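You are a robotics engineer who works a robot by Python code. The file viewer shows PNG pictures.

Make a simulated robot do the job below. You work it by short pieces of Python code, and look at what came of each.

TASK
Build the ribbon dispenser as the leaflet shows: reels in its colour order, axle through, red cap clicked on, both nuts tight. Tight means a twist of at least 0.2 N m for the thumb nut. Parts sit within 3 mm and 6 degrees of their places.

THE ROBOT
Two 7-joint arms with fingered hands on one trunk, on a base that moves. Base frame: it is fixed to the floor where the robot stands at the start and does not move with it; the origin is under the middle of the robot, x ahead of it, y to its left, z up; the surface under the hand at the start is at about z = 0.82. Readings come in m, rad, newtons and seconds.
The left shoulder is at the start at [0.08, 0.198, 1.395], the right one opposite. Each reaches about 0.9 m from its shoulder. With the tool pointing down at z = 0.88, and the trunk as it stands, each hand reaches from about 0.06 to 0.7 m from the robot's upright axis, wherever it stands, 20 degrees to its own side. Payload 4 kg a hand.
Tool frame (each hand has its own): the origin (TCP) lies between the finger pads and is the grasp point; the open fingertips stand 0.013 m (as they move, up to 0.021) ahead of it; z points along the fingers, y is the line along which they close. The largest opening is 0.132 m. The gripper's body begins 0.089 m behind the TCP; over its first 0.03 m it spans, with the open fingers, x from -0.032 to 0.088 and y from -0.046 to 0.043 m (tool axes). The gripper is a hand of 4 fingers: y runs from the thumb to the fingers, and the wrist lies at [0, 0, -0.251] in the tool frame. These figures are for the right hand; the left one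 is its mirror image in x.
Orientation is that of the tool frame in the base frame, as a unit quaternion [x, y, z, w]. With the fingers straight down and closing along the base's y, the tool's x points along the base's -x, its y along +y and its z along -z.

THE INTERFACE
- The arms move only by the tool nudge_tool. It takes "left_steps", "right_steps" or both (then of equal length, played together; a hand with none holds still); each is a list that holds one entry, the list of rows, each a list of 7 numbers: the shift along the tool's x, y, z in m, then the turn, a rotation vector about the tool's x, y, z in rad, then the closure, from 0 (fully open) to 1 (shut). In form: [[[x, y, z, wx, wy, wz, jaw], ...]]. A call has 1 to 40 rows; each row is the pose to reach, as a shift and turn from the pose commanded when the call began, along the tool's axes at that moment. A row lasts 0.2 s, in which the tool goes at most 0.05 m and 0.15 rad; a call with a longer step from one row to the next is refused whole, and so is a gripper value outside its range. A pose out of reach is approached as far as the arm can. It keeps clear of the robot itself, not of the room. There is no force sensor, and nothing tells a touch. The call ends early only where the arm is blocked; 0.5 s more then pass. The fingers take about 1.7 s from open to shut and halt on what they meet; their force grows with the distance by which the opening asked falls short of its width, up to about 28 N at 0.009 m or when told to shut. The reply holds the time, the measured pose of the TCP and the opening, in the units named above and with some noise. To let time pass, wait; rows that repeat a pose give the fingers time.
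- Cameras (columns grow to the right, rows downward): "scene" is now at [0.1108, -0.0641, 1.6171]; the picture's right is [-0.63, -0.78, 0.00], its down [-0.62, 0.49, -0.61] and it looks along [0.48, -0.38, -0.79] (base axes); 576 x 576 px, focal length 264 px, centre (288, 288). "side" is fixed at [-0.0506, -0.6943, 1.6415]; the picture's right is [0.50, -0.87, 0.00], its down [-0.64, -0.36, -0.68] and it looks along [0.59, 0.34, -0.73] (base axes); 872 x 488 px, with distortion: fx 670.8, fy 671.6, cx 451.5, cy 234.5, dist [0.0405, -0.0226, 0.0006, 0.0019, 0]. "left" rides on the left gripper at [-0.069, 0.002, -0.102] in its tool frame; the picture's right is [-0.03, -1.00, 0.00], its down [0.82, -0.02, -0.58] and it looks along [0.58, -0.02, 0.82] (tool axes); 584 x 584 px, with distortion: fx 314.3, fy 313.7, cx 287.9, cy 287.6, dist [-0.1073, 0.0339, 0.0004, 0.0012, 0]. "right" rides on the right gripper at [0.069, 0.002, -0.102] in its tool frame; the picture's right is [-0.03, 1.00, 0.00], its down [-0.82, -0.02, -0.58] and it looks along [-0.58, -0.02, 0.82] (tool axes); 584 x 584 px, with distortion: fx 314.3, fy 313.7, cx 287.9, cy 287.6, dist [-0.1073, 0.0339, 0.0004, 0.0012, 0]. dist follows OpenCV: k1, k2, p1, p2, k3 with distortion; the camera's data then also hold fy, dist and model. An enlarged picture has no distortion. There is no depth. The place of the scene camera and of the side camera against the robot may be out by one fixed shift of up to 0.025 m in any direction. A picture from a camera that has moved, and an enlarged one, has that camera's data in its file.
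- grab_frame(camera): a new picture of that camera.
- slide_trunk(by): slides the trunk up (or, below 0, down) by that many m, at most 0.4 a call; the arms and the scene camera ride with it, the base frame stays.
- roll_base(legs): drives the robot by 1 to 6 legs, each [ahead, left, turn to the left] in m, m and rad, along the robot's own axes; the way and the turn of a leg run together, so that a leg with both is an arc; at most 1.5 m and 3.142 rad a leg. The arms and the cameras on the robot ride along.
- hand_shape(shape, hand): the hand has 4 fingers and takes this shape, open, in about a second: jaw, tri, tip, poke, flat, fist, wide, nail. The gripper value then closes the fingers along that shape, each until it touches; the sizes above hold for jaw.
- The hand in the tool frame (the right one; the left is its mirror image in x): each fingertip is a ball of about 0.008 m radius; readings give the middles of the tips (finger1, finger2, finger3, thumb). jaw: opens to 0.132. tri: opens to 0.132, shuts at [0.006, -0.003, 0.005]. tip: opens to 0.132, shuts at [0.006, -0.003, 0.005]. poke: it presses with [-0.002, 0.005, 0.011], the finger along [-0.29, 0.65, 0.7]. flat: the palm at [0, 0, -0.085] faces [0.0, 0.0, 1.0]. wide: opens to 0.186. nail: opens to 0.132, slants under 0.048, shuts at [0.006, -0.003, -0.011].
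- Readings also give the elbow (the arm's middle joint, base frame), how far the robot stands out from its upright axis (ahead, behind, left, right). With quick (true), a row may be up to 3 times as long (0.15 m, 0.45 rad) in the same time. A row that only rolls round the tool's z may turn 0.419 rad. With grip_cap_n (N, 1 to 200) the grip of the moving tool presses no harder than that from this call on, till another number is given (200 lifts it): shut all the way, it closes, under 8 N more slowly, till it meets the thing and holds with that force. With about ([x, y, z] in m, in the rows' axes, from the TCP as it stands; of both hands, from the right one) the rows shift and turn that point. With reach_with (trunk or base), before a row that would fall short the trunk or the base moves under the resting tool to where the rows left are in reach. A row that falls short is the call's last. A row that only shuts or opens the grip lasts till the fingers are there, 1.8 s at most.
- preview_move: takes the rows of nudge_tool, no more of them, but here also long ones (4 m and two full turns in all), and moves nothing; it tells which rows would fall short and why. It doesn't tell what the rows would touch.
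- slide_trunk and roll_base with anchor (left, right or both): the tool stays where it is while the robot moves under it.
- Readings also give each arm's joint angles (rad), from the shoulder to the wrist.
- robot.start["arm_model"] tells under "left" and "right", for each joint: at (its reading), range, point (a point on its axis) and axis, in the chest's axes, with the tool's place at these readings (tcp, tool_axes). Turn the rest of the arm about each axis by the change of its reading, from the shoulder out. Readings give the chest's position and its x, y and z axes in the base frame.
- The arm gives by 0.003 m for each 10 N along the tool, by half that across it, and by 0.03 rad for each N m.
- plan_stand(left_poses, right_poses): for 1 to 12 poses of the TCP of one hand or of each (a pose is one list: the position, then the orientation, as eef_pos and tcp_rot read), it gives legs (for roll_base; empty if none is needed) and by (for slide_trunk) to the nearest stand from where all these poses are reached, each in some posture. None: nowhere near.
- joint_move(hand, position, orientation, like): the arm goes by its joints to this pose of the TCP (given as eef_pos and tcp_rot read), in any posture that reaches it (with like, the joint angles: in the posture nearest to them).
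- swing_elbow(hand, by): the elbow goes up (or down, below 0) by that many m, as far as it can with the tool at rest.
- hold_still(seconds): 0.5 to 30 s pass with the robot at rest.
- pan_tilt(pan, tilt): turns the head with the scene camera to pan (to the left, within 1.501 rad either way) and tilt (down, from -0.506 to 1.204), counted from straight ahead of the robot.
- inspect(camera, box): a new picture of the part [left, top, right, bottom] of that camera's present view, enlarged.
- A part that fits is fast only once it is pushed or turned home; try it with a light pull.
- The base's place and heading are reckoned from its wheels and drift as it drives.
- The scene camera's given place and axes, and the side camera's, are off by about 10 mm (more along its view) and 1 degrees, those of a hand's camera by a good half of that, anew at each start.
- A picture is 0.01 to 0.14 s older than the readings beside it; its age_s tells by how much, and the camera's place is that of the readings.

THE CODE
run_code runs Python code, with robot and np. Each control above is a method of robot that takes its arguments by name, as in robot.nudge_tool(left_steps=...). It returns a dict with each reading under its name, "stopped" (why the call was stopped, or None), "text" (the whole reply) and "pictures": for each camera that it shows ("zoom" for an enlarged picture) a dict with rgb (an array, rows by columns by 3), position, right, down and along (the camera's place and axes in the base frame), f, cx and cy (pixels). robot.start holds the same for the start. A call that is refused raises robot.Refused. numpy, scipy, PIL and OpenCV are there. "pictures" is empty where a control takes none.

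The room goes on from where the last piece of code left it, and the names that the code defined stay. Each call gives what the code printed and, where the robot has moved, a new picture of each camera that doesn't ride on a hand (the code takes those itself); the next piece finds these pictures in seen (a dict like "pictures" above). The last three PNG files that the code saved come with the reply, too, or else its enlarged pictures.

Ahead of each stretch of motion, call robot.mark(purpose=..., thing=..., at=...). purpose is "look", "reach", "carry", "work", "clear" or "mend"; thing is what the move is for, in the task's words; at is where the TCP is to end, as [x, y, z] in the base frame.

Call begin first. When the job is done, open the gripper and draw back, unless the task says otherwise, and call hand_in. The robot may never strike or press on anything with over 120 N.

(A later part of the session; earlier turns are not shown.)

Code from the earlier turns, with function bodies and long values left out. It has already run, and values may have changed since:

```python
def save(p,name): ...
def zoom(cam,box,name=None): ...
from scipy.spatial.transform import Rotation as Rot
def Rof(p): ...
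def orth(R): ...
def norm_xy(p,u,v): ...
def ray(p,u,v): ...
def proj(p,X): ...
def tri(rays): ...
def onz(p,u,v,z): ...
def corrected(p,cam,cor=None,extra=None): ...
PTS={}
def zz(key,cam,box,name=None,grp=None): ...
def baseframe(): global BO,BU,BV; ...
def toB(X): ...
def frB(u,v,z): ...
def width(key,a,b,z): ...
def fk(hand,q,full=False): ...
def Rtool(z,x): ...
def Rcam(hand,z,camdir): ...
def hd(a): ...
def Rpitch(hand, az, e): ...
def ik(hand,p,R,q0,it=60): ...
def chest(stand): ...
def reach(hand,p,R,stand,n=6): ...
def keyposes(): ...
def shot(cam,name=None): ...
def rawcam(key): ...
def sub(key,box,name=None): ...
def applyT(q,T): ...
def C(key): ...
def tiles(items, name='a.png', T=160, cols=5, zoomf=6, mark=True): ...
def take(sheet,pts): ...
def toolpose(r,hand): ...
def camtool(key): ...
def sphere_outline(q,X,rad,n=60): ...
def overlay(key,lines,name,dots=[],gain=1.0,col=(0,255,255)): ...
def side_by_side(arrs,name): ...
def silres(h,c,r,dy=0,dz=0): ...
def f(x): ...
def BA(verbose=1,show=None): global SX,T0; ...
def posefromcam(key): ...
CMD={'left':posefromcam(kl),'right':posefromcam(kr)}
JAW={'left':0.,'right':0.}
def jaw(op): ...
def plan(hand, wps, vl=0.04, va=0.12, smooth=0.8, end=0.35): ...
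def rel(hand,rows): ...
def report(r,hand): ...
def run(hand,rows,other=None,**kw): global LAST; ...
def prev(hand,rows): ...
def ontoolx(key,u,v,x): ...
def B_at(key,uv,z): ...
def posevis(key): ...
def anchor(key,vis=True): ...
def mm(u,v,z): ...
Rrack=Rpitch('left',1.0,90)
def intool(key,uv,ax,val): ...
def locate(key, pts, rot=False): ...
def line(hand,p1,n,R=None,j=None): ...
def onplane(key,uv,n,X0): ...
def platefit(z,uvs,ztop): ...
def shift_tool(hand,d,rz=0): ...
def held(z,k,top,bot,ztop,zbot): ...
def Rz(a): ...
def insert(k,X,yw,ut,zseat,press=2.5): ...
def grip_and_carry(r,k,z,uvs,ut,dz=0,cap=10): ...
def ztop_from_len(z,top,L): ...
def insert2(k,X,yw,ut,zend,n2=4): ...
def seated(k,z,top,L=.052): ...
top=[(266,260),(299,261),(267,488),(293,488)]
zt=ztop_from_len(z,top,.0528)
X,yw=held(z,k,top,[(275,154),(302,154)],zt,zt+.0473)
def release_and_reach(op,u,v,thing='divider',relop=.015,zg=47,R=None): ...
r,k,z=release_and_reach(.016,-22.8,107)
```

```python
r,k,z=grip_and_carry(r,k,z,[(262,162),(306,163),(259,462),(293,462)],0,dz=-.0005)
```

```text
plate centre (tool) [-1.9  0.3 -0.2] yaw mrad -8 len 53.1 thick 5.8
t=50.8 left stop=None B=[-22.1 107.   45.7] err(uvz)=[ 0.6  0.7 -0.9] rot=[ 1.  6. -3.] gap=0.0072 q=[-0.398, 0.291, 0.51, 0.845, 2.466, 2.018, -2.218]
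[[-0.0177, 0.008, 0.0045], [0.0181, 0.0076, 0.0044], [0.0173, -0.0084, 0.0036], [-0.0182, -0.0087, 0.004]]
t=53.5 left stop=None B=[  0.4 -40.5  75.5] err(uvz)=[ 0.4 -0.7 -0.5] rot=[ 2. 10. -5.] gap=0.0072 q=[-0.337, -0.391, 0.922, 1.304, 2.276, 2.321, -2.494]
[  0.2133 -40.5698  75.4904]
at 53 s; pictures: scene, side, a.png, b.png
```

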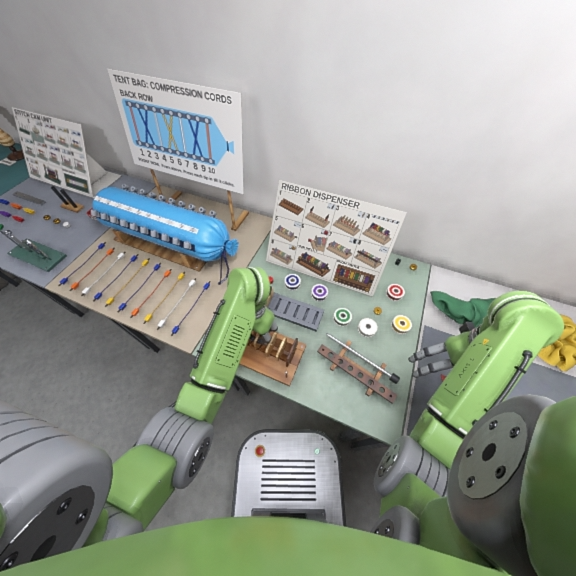

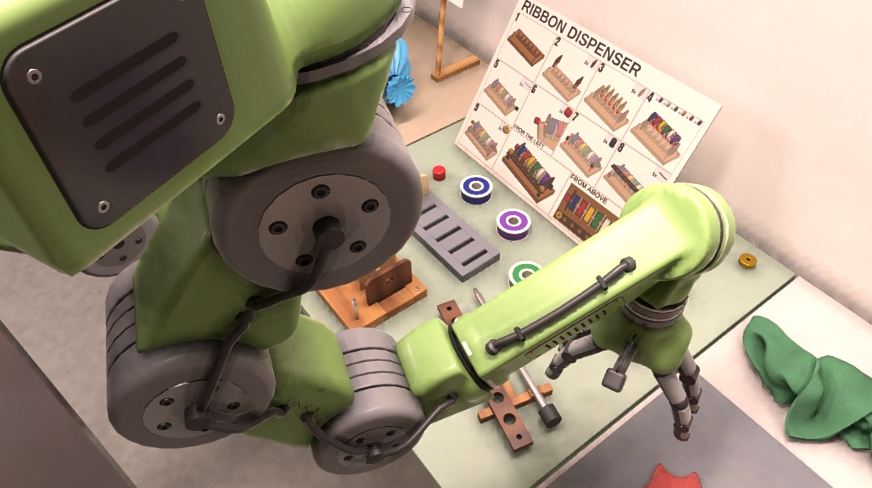

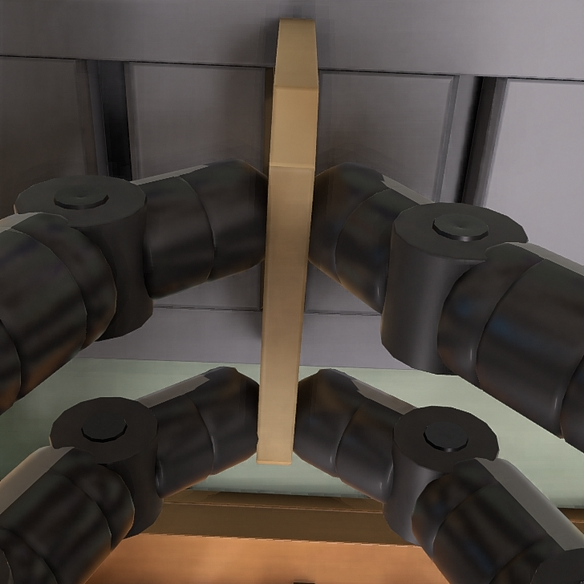

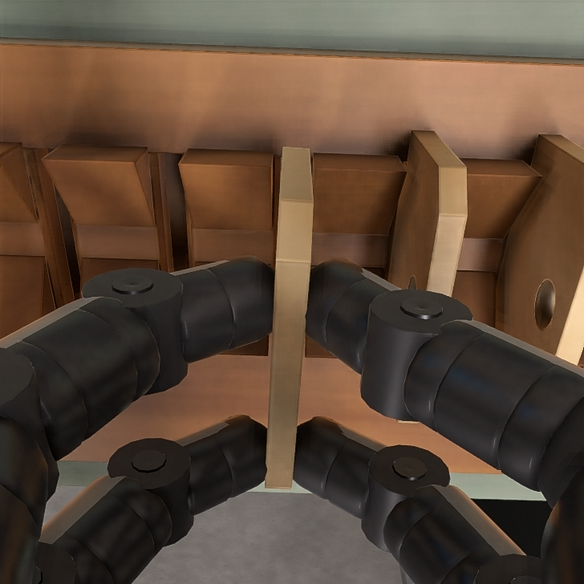

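```python
p,R=locate(k,[(z,'w2bL',42,159),(z,'w2bR',135,162),(z,'w3bL',178,164),(z,'w4bL',314,168),(z,'w4bR',405,172),(z,'w5bR',541,176),(z,'w2iL',74,223),(z,'w2iR',155,226)])
top=[(277,260),(309,261),(265,487),(291,488)]
zt=ztop_from_len(z,top,.0528); print('ztop',zt)
X,yw=held(z,k,top,[(283,147),(310,148)],zt,zt+.0473)
print('div5 top',B_at(z,(439,215),.0473),B_at(z,(467,216),.0473))
assert abs(X[0])<.003 and abs(X[1]+.0378)<.003
r=insert2(k,X,yw,0,50.5)
k=shot('left'); print(toB(posefromcam(k)[0])*1000)
z=sub(k,[150,90,430,370],'a.png')
```

```text
res [-0.1 -0.1 -2.2 -0.   0.6 -0.5  0.9  0.1  0.2 -0.8 -0.3 -0.2  2.2  1.1 -1.1  0.7] extra [-0.1  0.4 -0.4 -0.2  0.3 -0.6] TCP [  0.3 -40.7  76. ]
ztop -6.171881010205368e-05
plate centre (tool) [-1.8 -0.1 -0.1] yaw mrad 23 len 52.8 thick 5.6
bottom far (tool) [-36.7  -1.3  47.2] tongue centre B [  0.2 -39.   17.8] yaw vs slot mrad -30
div5 top [-31.5 -12.6  47.3] [-37.4 -12.6  47.3]
t=55.1 left stop=None B=[  0.4 -38.7  48.9] err(uvz)=[ 0.3  0.7 -1.6] rot=[ 3.  5. -4.] gap=0.007 q=[-0.335, -0.358, 0.834, 1.3, 2.346, 2.222, -2.398]
[ -1.4396 -39.7175  49.346 ]
at 55 s; pictures: scene, side, a.png
```

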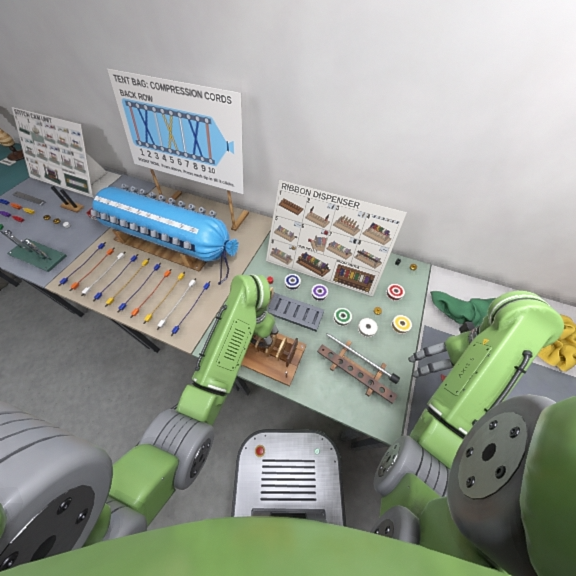

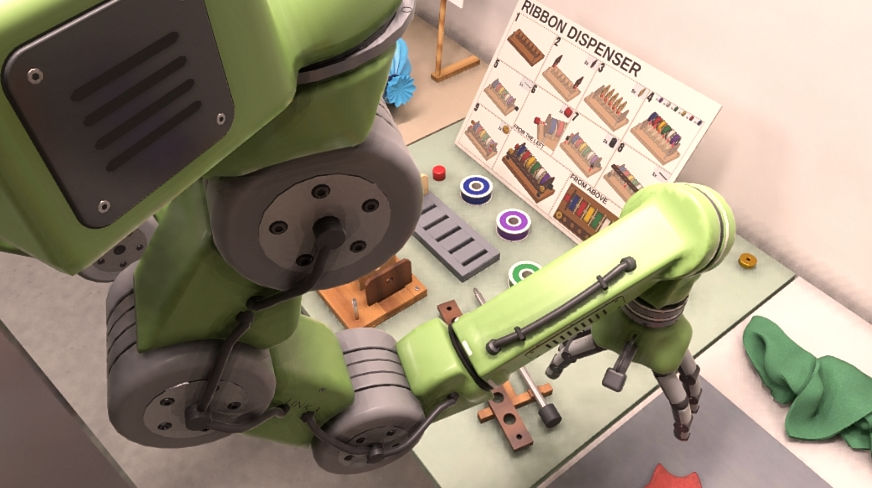

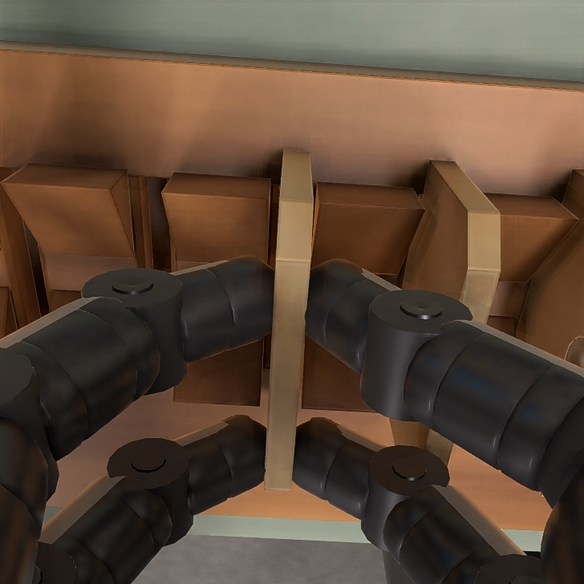

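```python
r,k,z=release_and_reach(.015,44.3,106,zg=47.5)
```

```text
t=56.4 left stop=None B=[  1.3 -39.1  50. ] err(uvz)=[ 1.3  0.3 -0.5] rot=[-3.  7. -4.] gap=0.0153 q=[-0.335, -0.358, 0.833, 1.304, 2.347, 2.22, -2.396]
t=58.9 left stop=None B=[ 43.9 108.1  47.2] err(uvz)=[-0.4  2.1 -0.3] rot=[3. 5. 1.] gap=0.0146 q=[-0.265, 0.312, 0.525, 0.791, 2.477, 1.995, -2.344]
[ 43.9729 107.935   47.8683]
at 59 s; pictures: scene, side, b.png, a.png
```

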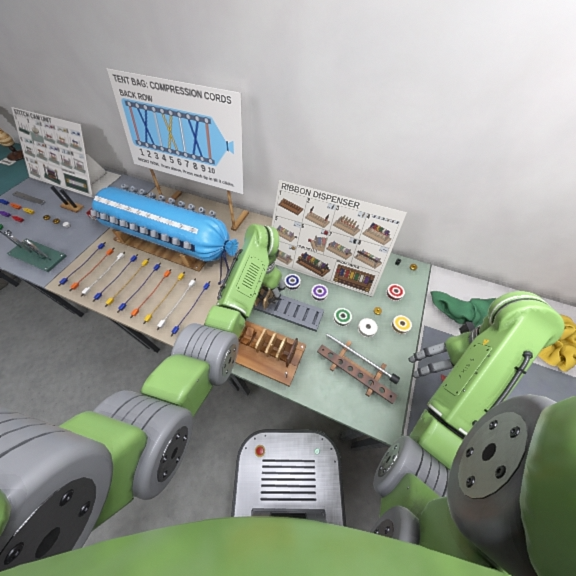

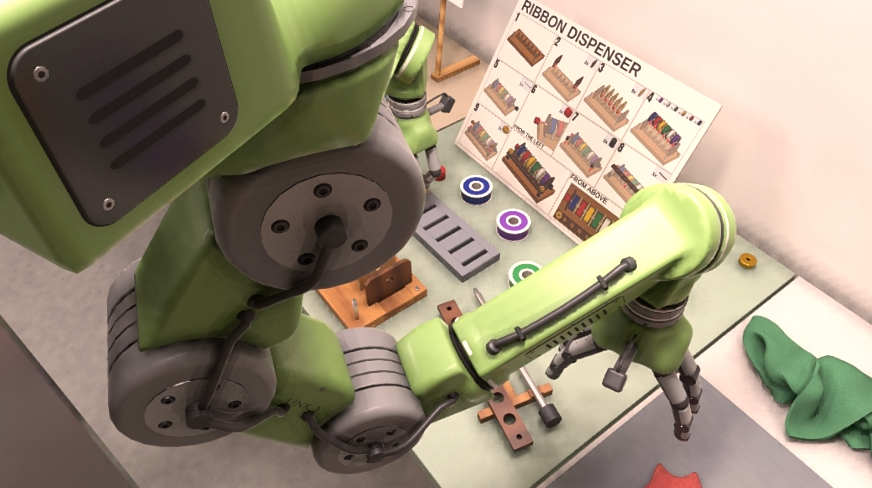

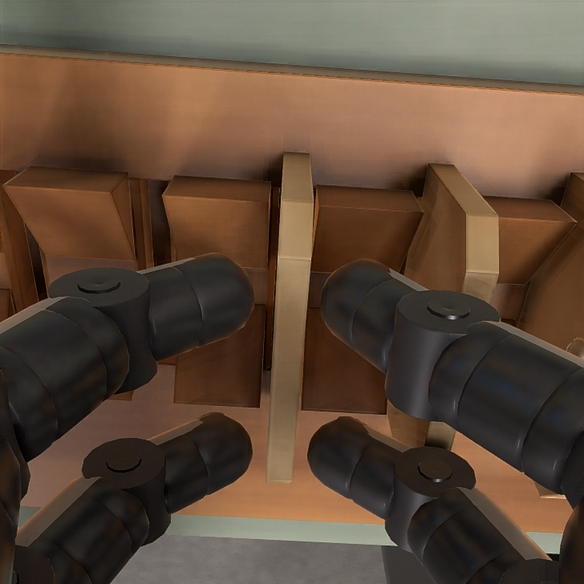

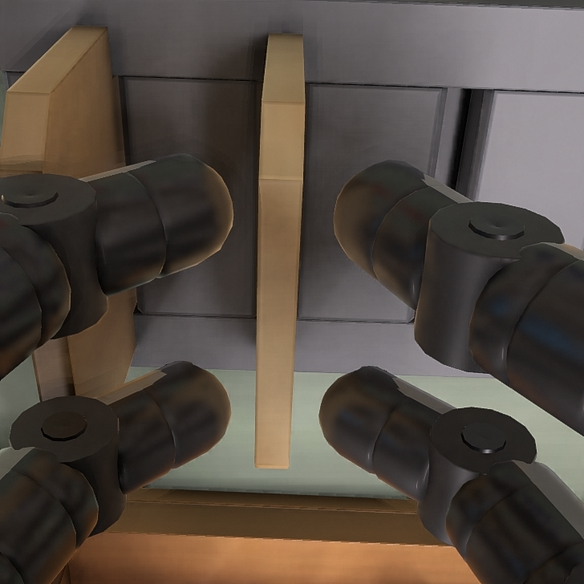

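```python
r,k,z=grip_and_carry(r,k,z,[(259,179),(302,180),(255,467),(289,467)],68,dz=0)
```

```text
plate centre (tool) [0.1 0.8 0.3] yaw mrad -3 len 52.1 thick 5.8
t=60.2 left stop=None B=[ 45.6 108.3  48.3] err(uvz)=[0.8 0.3 0.8] rot=[ 3.  5. -2.] gap=0.0032 q=[-0.264, 0.309, 0.527, 0.792, 2.477, 1.997, -2.347]
[[-0.017, 0.009, 0.0048], [0.0176, 0.0085, 0.0052], [0.0183, -0.0076, 0.0049], [-0.0175, -0.0079, 0.0047]]
t=62.8 left stop=None B=[ 67.2 -39.8  77. ] err(uvz)=[-0.8 -2.2  1. ] rot=[ 4.  7. -1.] gap=0.0039 q=[-0.15, -0.394, 1.004, 1.196, 2.313, 2.271, -2.641]
[ 67.3471 -40.8846  76.0672]
at 63 s; pictures: scene, side, a.png, b.png
```

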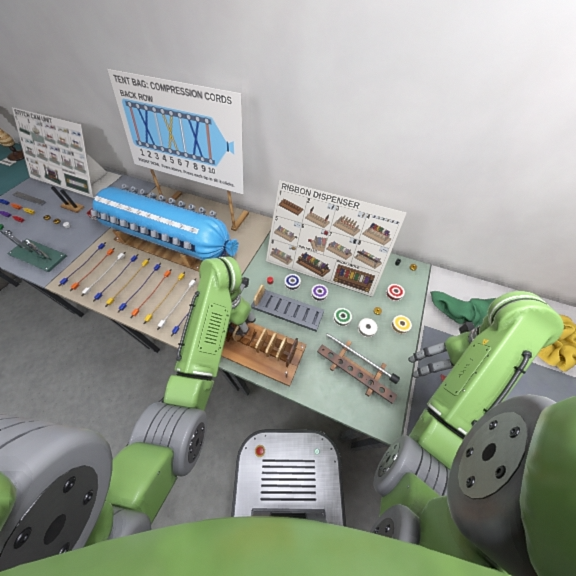

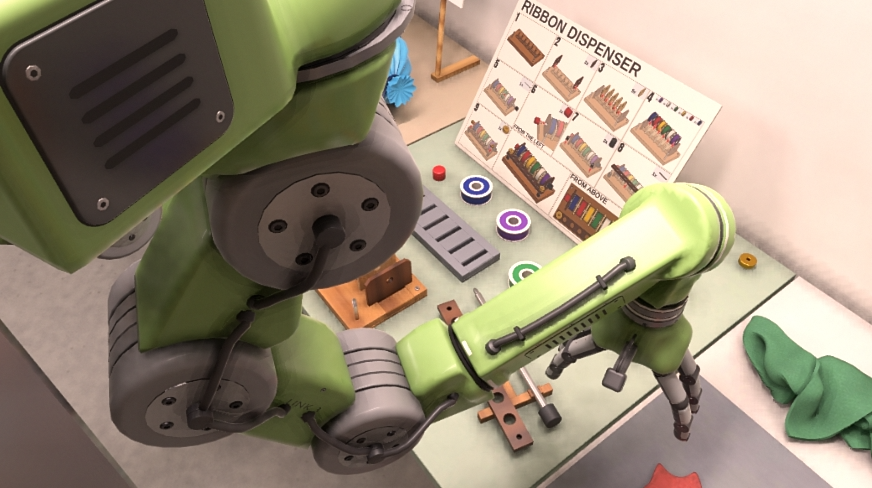

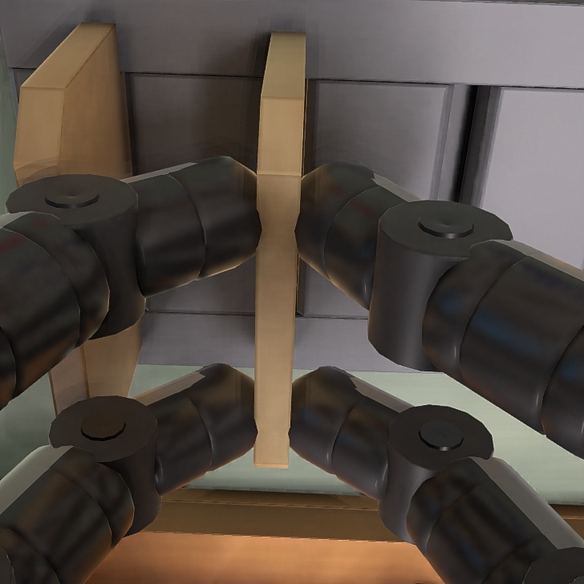

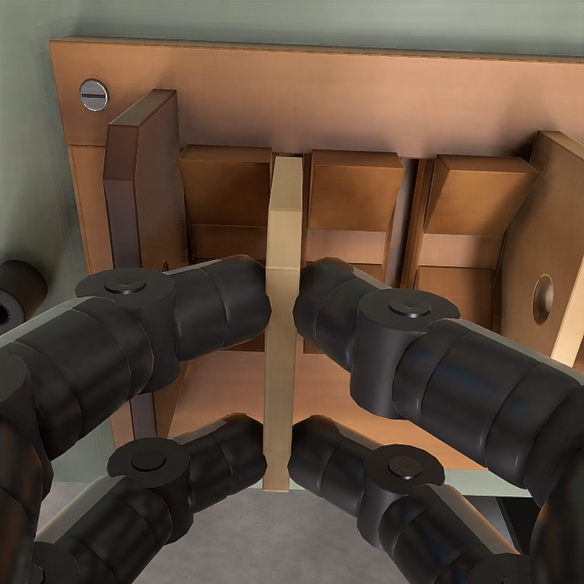

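```python
p,R=locate(k,[(z,'screwL',93.5,94.5),(z,'cBL',49,41),(z,'w1bL',180,160),(z,'w2bL',313,165),(z,'w2bR',404,168),(z,'w3bL',447,169),(z,'w3bR',539,173),(z,'w3iL',425,232)])
top=[(267,267),(299,268),(263,490),(289,491)]
zt=ztop_from_len(z,top,.0525); print('ztop',zt)
X,yw=held(z,k,top,[(275,156),(302,157)],zt,zt+.0473)
print('dark top',B_at(z,(104,178),.0565),B_at(z,(134,179),.0565))
assert abs(X[0]-.068)<.003 and abs(X[1]+.0378)<.004
r=insert2(k,X,yw,68,54.5,3)
k=shot('left'); print(toB(posefromcam(k)[0])*1000)
z=sub(k,[150,90,430,370],'a.png')
```

```text
res [ 0.4  1.6 -0.3 -0.6 -1.5 -0.5  1.  -0.5 -0.2 -0.2  2.   0.4 -0.6 -0.3 -0.9  0.4] extra [-0.6  1.  -1.  -0.2 -0.2 -0.2] TCP [ 68.  -41.1  77.5]
ztop 0.00021325146838211198
plate centre (tool) [-0.5  1.   0.2] yaw mrad -1 len 52.5 thick 5.6
bottom far (tool) [-34.6   0.5  47.5] tongue centre B [ 68.8 -40.9  19. ] yaw vs slot mrad -3
dark top [104.3  -5.8  56.5] [98.5 -5.8 56.5]
t=64.3 left stop=None B=[ 66.8 -35.8  53.5] err(uvz)=[-0.4  2.3 -1. ] rot=[ 7.  7. -2.] gap=0.0038 q=[-0.155, -0.351, 0.927, 1.175, 2.365, 2.187, -2.583]
[ 67.6232 -36.6745  52.3455]
at 64 s; pictures: scene, side, a.png
```

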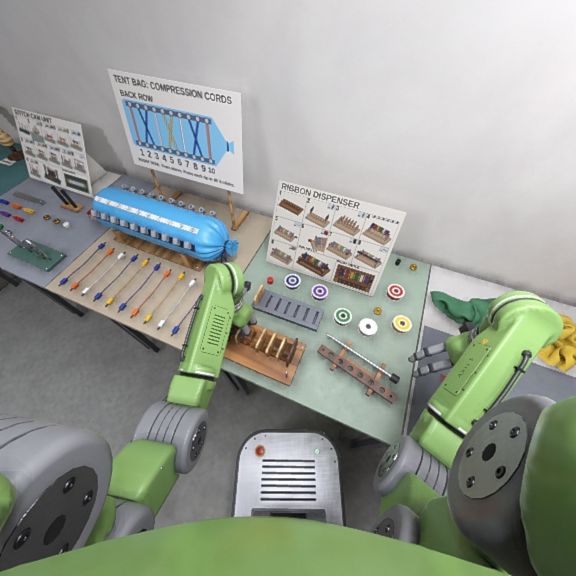

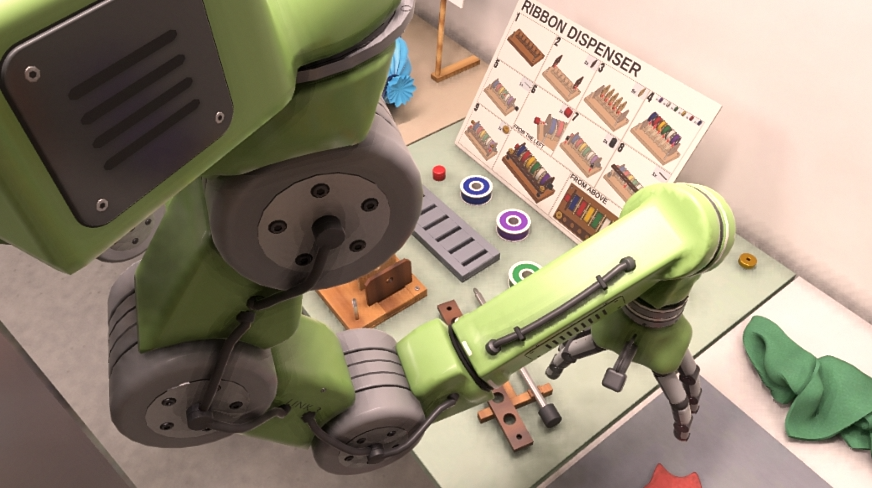

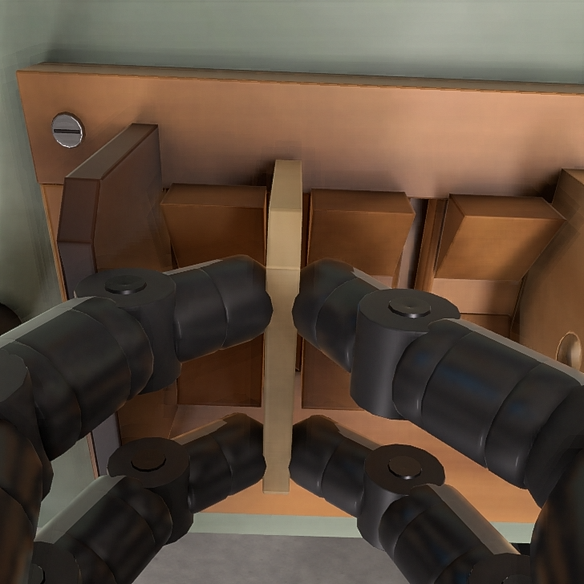

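```python
p,R=CMD['left']
def about(p,R,c,rv):
    Q=Rot.from_rotvec(rv).as_matrix(); return c+Q@(p-c),Q@R
c0=p-[0,0,.005]
p1,R1=about(p,R,c0,.05*BV); p2,R2=about(p,R,c0,.13*BV)
robot.mark(purpose='clear',thing='divider',at=mm(68,-38,88).tolist())
r=run('left',[(p1,R1,jaw(.012)),(p2-.001*BU+[0,0,.001],R2,jaw(.015)),(p2-.001*BU+[0,0,.002],R2,jaw(.015))])
k=shot('left'); z=sub(k,[150,90,430,370],'b.png')
```

```text
t=65.3 left stop=None B=[ 66.8 -35.6  55.8] err(uvz)=[ 1.2  2.4 -0.6] rot=[-2.  9. -3.] gap=0.0126 q=[-0.246, -0.377, 0.925, 1.208, 2.26, 2.147, -2.489]
at 65 s; pictures: scene, side, b.png
```

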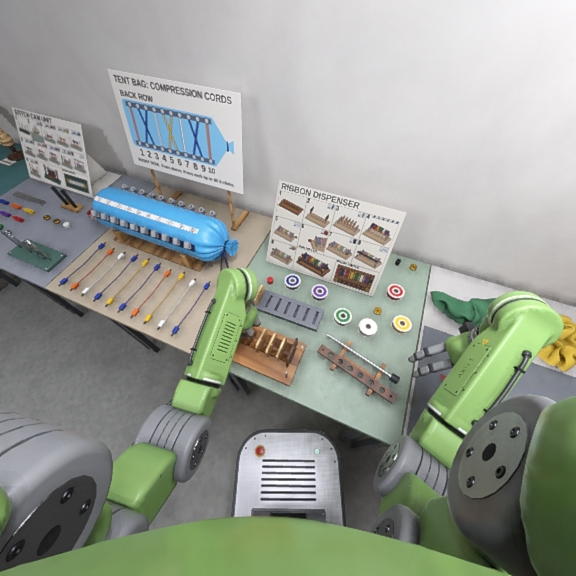

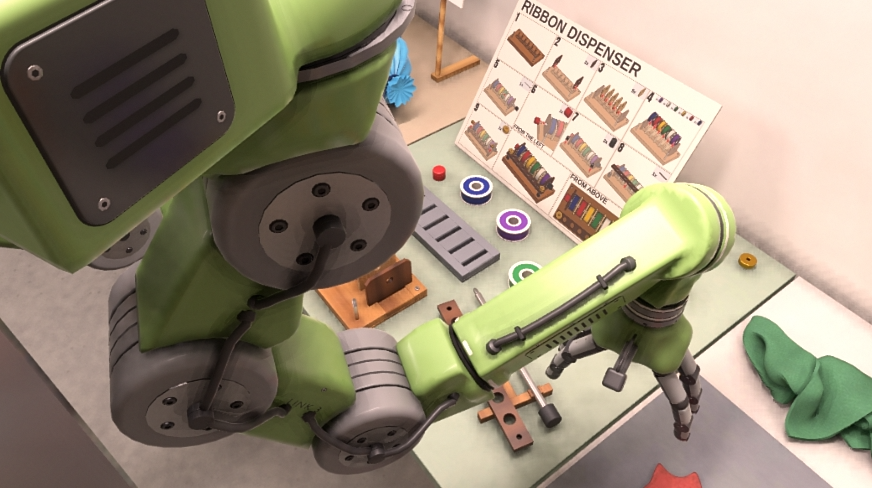

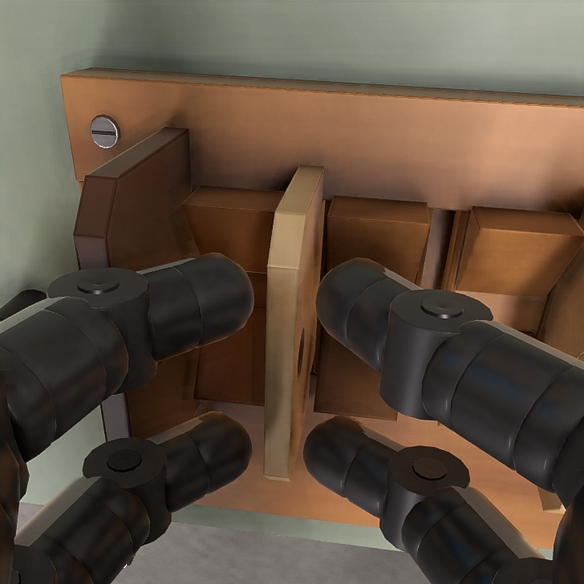

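```python
p,R=locate(k,[(z,'screwL',104,132),(z,'cBL',61,74),(z,'w1bL',183,204),(z,'w2bL',327,217),(z,'w2bR',426,222),(z,'w3bL',478,227),(z,'w3bR',583,235),(z,'w3iL',456,289)])
seated(k,z,[(267,266),(298,268),(264,477),(289,478)],.0525)
CMD['left']=(p,CMD['left'][1]); b=toB(p)*1000
robot.mark(purpose='reach',thing='divider',at=mm(78.6,106,47).tolist())
rows=plan('left',[(mm(b[0]-3,b[1],88),None,None,.6),(mm(78.6,106,88),Rrack,jaw(.016)),(mm(78.6,106,47),Rrack,None,.4)])
r=run('left',rows)
k=shot('left'); print(toB(posefromcam(k)[0])*1000)
z=sub(k,[180,150,400,370],'a.png')
```

```text
res [ 0.8  0.2 -0.6  0.4 -0.6 -0.1  0.1 -1.7  1.   1.1  0.6  0.2  0.3  0.4 -1.7 -0.3] extra [ 0.2  1.1 -0.2 -0.2 -0.2  0.1] TCP [ 65.7 -35.5  56.8]
top corners B [[70.8, -11.7, 49.3], [65.0, -11.9, 48.5], [70.8, -64.3, 49.2], [64.9, -64.4, 48.4]]
t=67.5 left stop=None B=[ 77.4 106.3  44.2] err(uvz)=[-1.2  0.3 -2.8] rot=[-1.  6.  1.] gap=0.0167 q=[-0.201, 0.312, 0.559, 0.726, 2.503, 1.943, -2.379]
[ 77.0224 106.8023  43.9728]
at 68 s; pictures: scene, side, a.png
```

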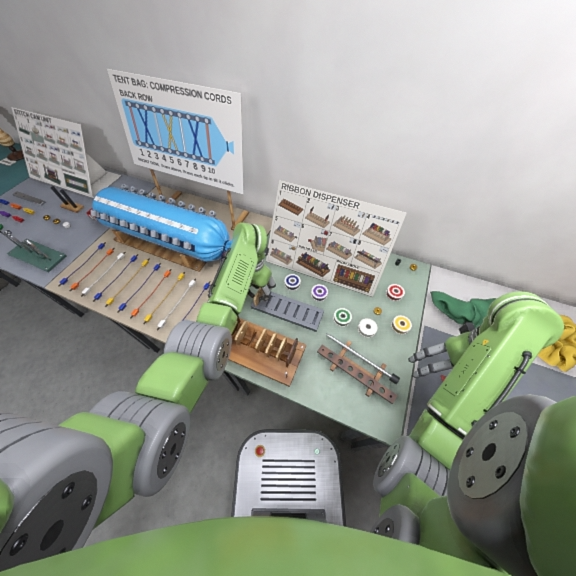

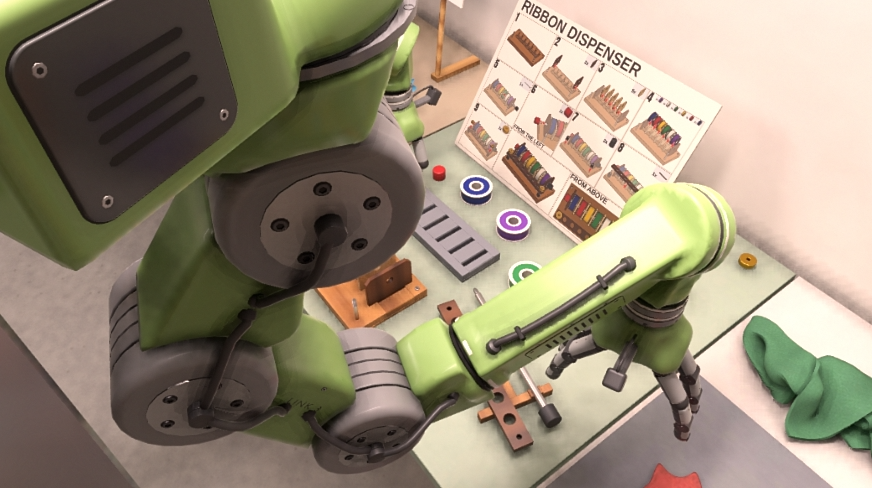

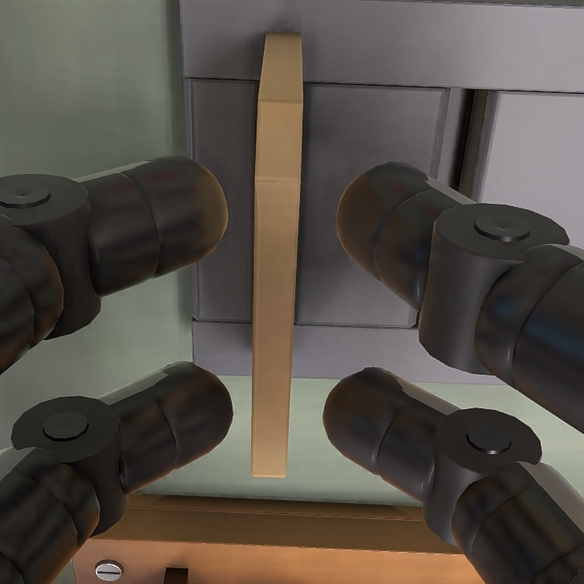

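```python
r,k,z=grip_and_carry(r,k,z,[(255,180),(300,181),(251,476),(286,477)],34,dz=.0025)
```

```text
plate centre (tool) [-1.   1.3 -3.2] yaw mrad 0 len 52.4 thick 5.9
t=68.8 left stop=None B=[ 78.8 105.4  46.2] err(uvz)=[ 0.3 -1.1 -0.4] rot=[-1.  6.  0.] gap=0.0017 q=[-0.197, 0.305, 0.567, 0.731, 2.499, 1.951, -2.388]
[[-0.0184, 0.01, 0.0049], [0.0192, 0.0082, 0.006], [0.0181, -0.0087, 0.0049], [-0.0183, -0.0091, 0.0056]]
t=71.5 left stop=None B=[ 35.7 -40.5  77. ] err(uvz)=[ 1.7 -1.7  1. ] rot=[ 5.  3. -1.] gap=0.002 q=[-0.236, -0.422, 1.018, 1.21, 2.311, 2.278, -2.56]
[ 34.8392 -40.4527  77.5991]
at 72 s; pictures: scene, side, a.png, b.png
```

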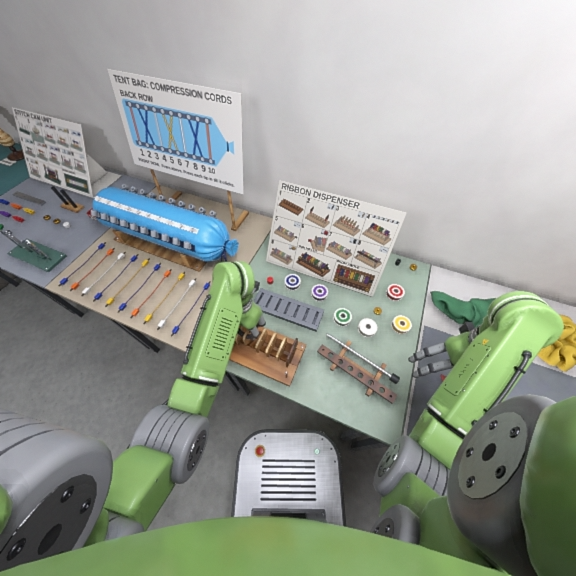

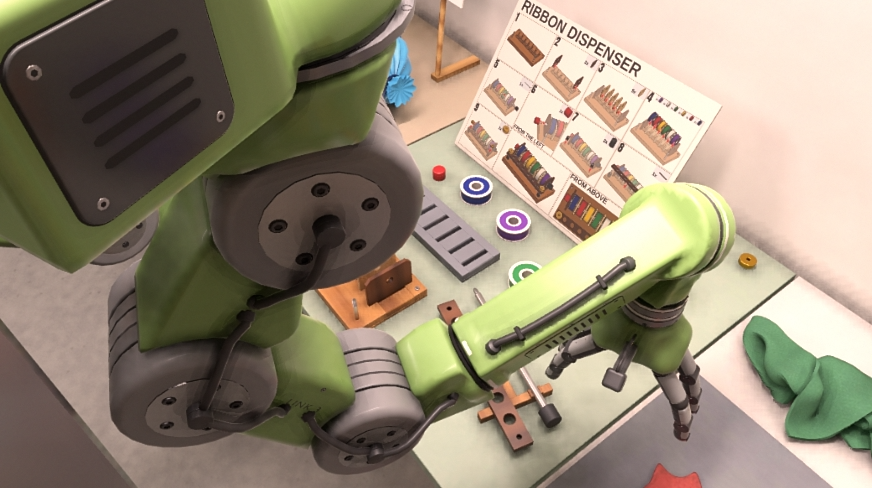

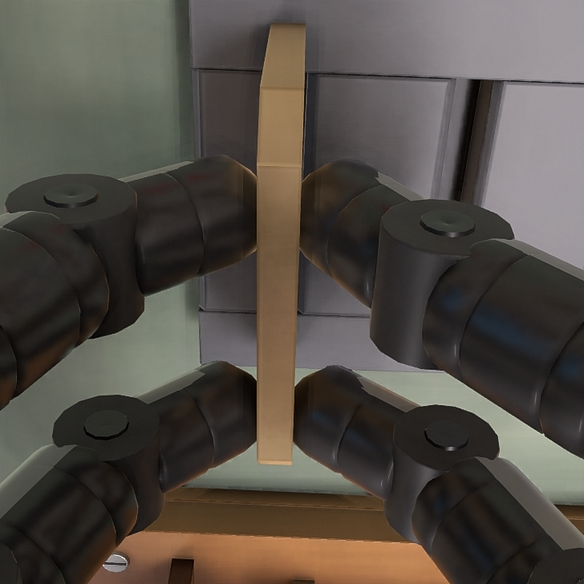

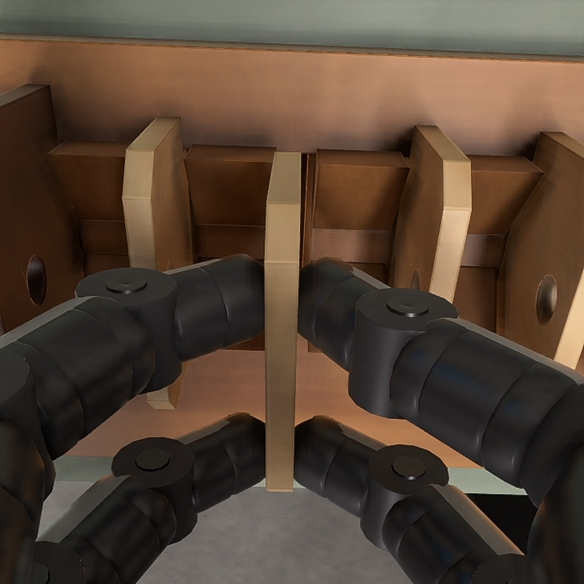

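```python
p,R=locate(k,[(z,'w1bL',49,153),(z,'w2bL',185,160),(z,'w3bL',319,164),(z,'w3bR',410,168),(z,'w4bR',543,172),(z,'w1iL',77,219),(z,'w3iL',313,228)])
top=[(266,262),(299,263),(266,490),(293,491)]
zt=ztop_from_len(z,top,.0525); print('ztop',zt)
X,yw=held(z,k,top,[(274,152),(301,153)],zt,zt+.0473)
print('neigh',B_at(z,(123,196),.0485),B_at(z,(152,197),.0485),B_at(z,(443,207),.0485),B_at(z,(471,208),.0485))
assert abs(X[0]-.034)<.003 and abs(X[1]+.0378)<.004
d=toB(p)-toB(CMD['left'][0]); print('vis-cmd',d*1000)
X2=X.copy(); X2[:2]-=0.5*d[:2]
r=insert2(k,X2,yw,34,51)
k=shot('left'); print(toB(posefromcam(k)[0])*1000)
z=sub(k,[150,90,430,370],'a.png')
```

```text
res [-1.6  0.8 -1.2 -1.   0.4  0.1 -0.9 -0.6  0.4  0.5  3.3  0.5 -0.2 -0.1] extra [-0.7  0.6  0.5 -0.2  0.4 -0.4] TCP [ 35.5 -41.3  77.5]
ztop -0.0015122600883859978
plate centre (tool) [-2.1  0.7 -1.5] yaw mrad -18 len 52.5 thick 5.7
bottom far (tool) [-35.9   0.7  45.8] tongue centre B [ 35.8 -39.4  20.8] yaw vs slot mrad 16
neigh [ 70.6 -11.7  48.5] [ 64.5 -11.7  48.5] [  3.1 -11.5  48.5] [ -2.8 -11.5  48.5]
vis-cmd [ 1.4837 -2.4791  1.546 ]
t=73.1 left stop=None B=[ 35.2 -39.   50.6] err(uvz)=[ 0.7  1.9 -0.4] rot=[3. 6. 1.] gap=0.0026 q=[-0.239, -0.391, 0.935, 1.201, 2.375, 2.173, -2.506]
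[ 35.8286 -38.4564  49.9188]
at 73 s; pictures: scene, side, a.png
```

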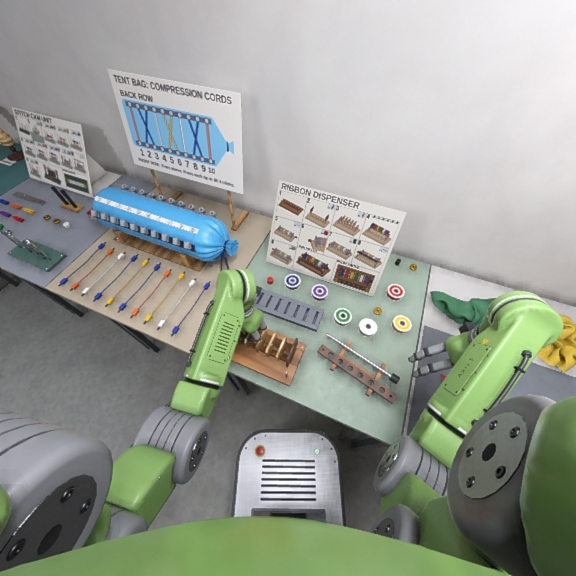

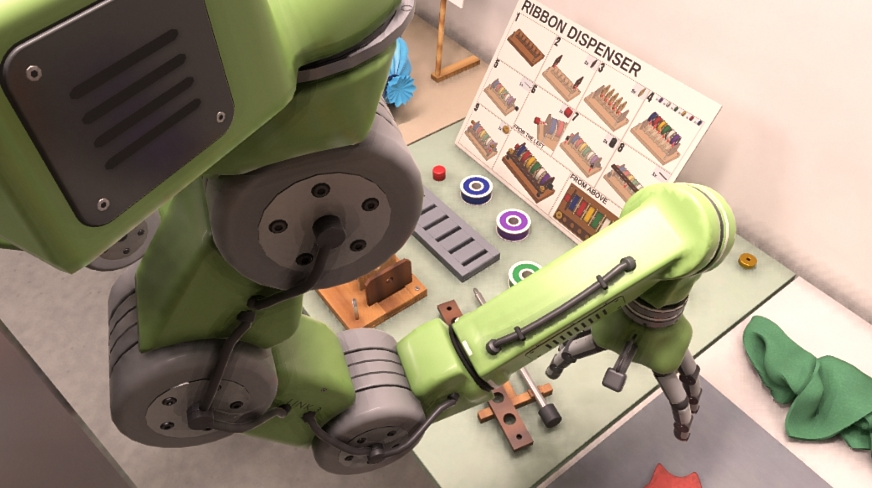

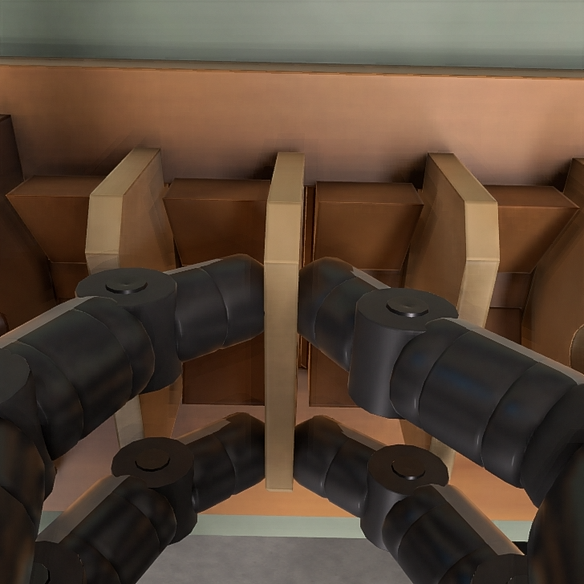

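```python
p,R=CMD['left']; b=toB(p)*1000
robot.mark(purpose='clear',thing='divider',at=mm(20,-10,130).tolist())
r=run('left',[(p-.001*BU,R,jaw(.012)),(p-.001*BU+[0,0,.001],R,jaw(.015)),(p-.001*BU+[0,0,.002],R,jaw(.015))])
k=shot('left'); z=sub(k,[150,90,430,370],'b.png')
rows=plan('left',[(mm(b[0]-1,b[1],90),None,None,.6),(mm(0,10,140),Rpitch('left',0,80),jaw(.06))])
r=run('left',rows)
robot.mark(purpose='reach',thing='purple reel',at=(PTS['purple']-[0,0,.01]).tolist())
r=robot.hand_shape(shape='tip',hand='left'); JAW['left']=0.; print(r['text'])
k=shot('left','a.png')
kd=shot('side'); sub(kd,[380,90,520,230],'c.png')
```

```text
t=74.2 left stop=None B=[ 33.9 -40.8  51.9] err(uvz)=[ 0.5  0.  -1.1] rot=[3. 6. 1.] gap=0.0145 q=[-0.243, -0.396, 0.941, 1.206, 2.37, 2.18, -2.506]
t=75.9 left stop=None B=[  0.1  10.9 140. ] err(uvz)=[0.1 0.9 0. ] rot=[-0.  5. -5.] gap=0.0575 q=[-0.333, -0.393, 1.063, 1.311, 2.33, 2.265, -2.454]
time: 76.8
left_eef_pos: [0.5343, -0.2357, 0.9778]
left_tcp_rot: [0.201, 0.976, -0.016, 0.086]
left_finger_gap: 0.1273
left_shape: tip
left_fingertips: [[-0.0182, 0.0732, 0.006], [0.0184, 0.073, 0.0058], [0.018, -0.0747, 0.0058], [-0.0183, -0.0727, 0.0062]]
left_joint angles: [-0.335, -0.391, 1.063, 1.309, 2.33, 2.267, -2.454]
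left_elbow: [0.212, -0.1203, 1.1383]
right_eef_pos: [0.373, -0.6817, 0.9868]
right_tcp_rot: [0.002, 1.0, 0.001, -0.001]
right_finger_gap: 0.1321
right_shape: jaw
right_fingertips: [[0.0181, 0.0739, 0.0051], [-0.0179, 0.074, 0.0053], [-0.0185, -0.0733, 0.0052], [0.0175, -0.0746, 0.0056]]
right_joint angles: [0.698, -0.632, 1.066, 1.614, 1.881, 2.824, -0.387]
right_elbow: [0.1552, -0.4971, 1.1284]
trunk travel left (down, up): [-0.808, 0.032]
robot x, y, heading: [0.0693, -0.2963, -0.001]
stands out: [0.535, 0.275, 0.288, 0.468]
chest position: [0.0708, -0.2962, 1.4026]
chest axes: [[1.0, -0.0046, -0.0012], [0.0046, 1.0, 0.0005], [0.0012, -0.0005, 1.0]]
head pan, tilt: [0.002, 0.998]
at 77 s; pictures: scene, side, b.png, a.png, c.png
```

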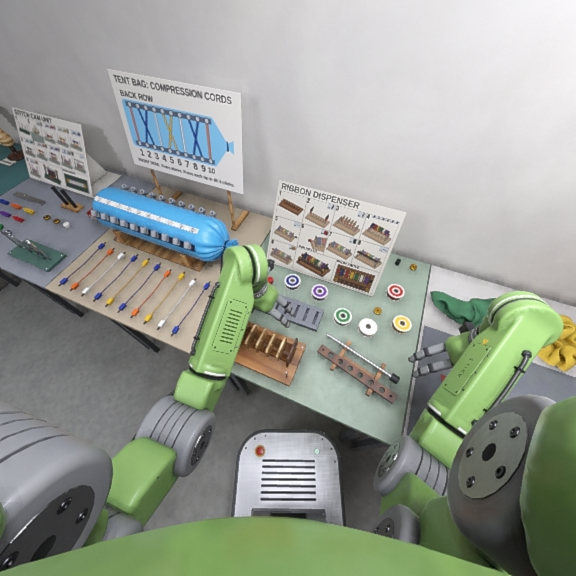

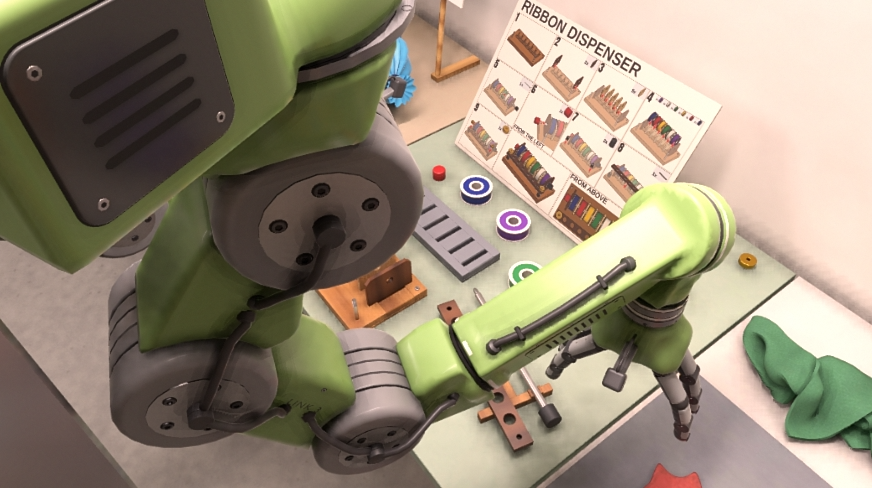

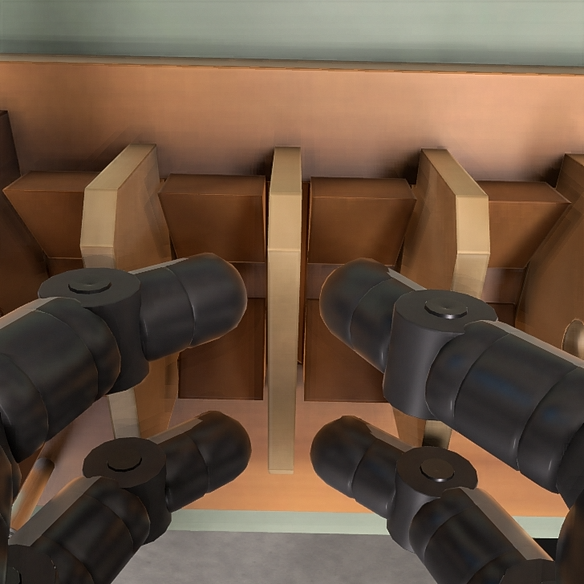

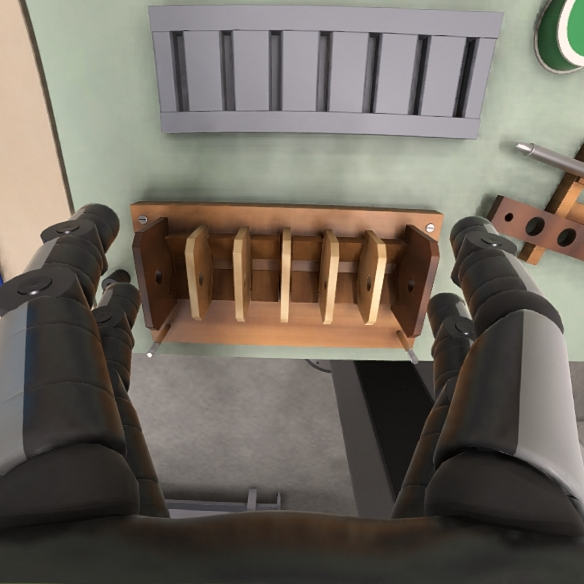

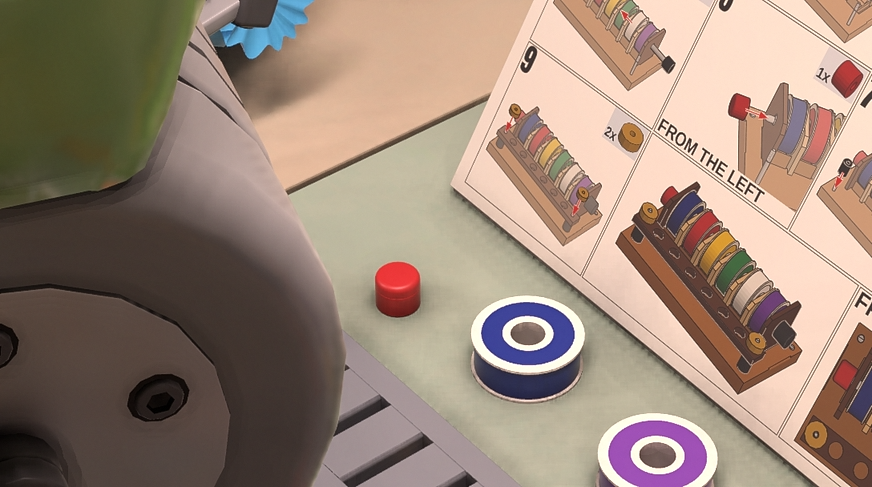

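```python
kall=k; zall=sub(k,[120,180,450,380],'b.png')
print(toB(PTS['purple'])*1000)
rows=plan('left',[(mm(-60,110,110),Rpitch('left',-10,58),jaw(.075))])
prev('left',rows)
r=run('left',rows); print(r['left_fingertips'])
k=shot('left','a.png')
kd=shot('side'); sub(kd,[390,110,560,270],'c.png')
```

```text
[-103.2801  212.7385    3.9071]
5 rows: every row is in reach
left fingertips at the last pose, as now bent (base frame): [[0.658, -0.28, 0.951], [0.633, -0.263, 0.932], [0.552, -0.386, 0.931], [0.578, -0.402, 0.95]]
t=78.4 left stop=None B=[-60.2 110.5 109.7] err(uvz)=[-0.2  0.5 -0.3] rot=[ 3.  2. -0.] gap=0.0785 q=[-0.436, -0.229, 0.723, 1.368, 2.752, 1.562, -2.162]
[[-0.0176, 0.0433, 0.0051], [0.0179, 0.046, 0.0052], [0.018, -0.0457, 0.0043], [-0.0184, -0.0496, 0.0043]]
at 78 s; pictures: scene, side, b.png, a.png, c.png
```

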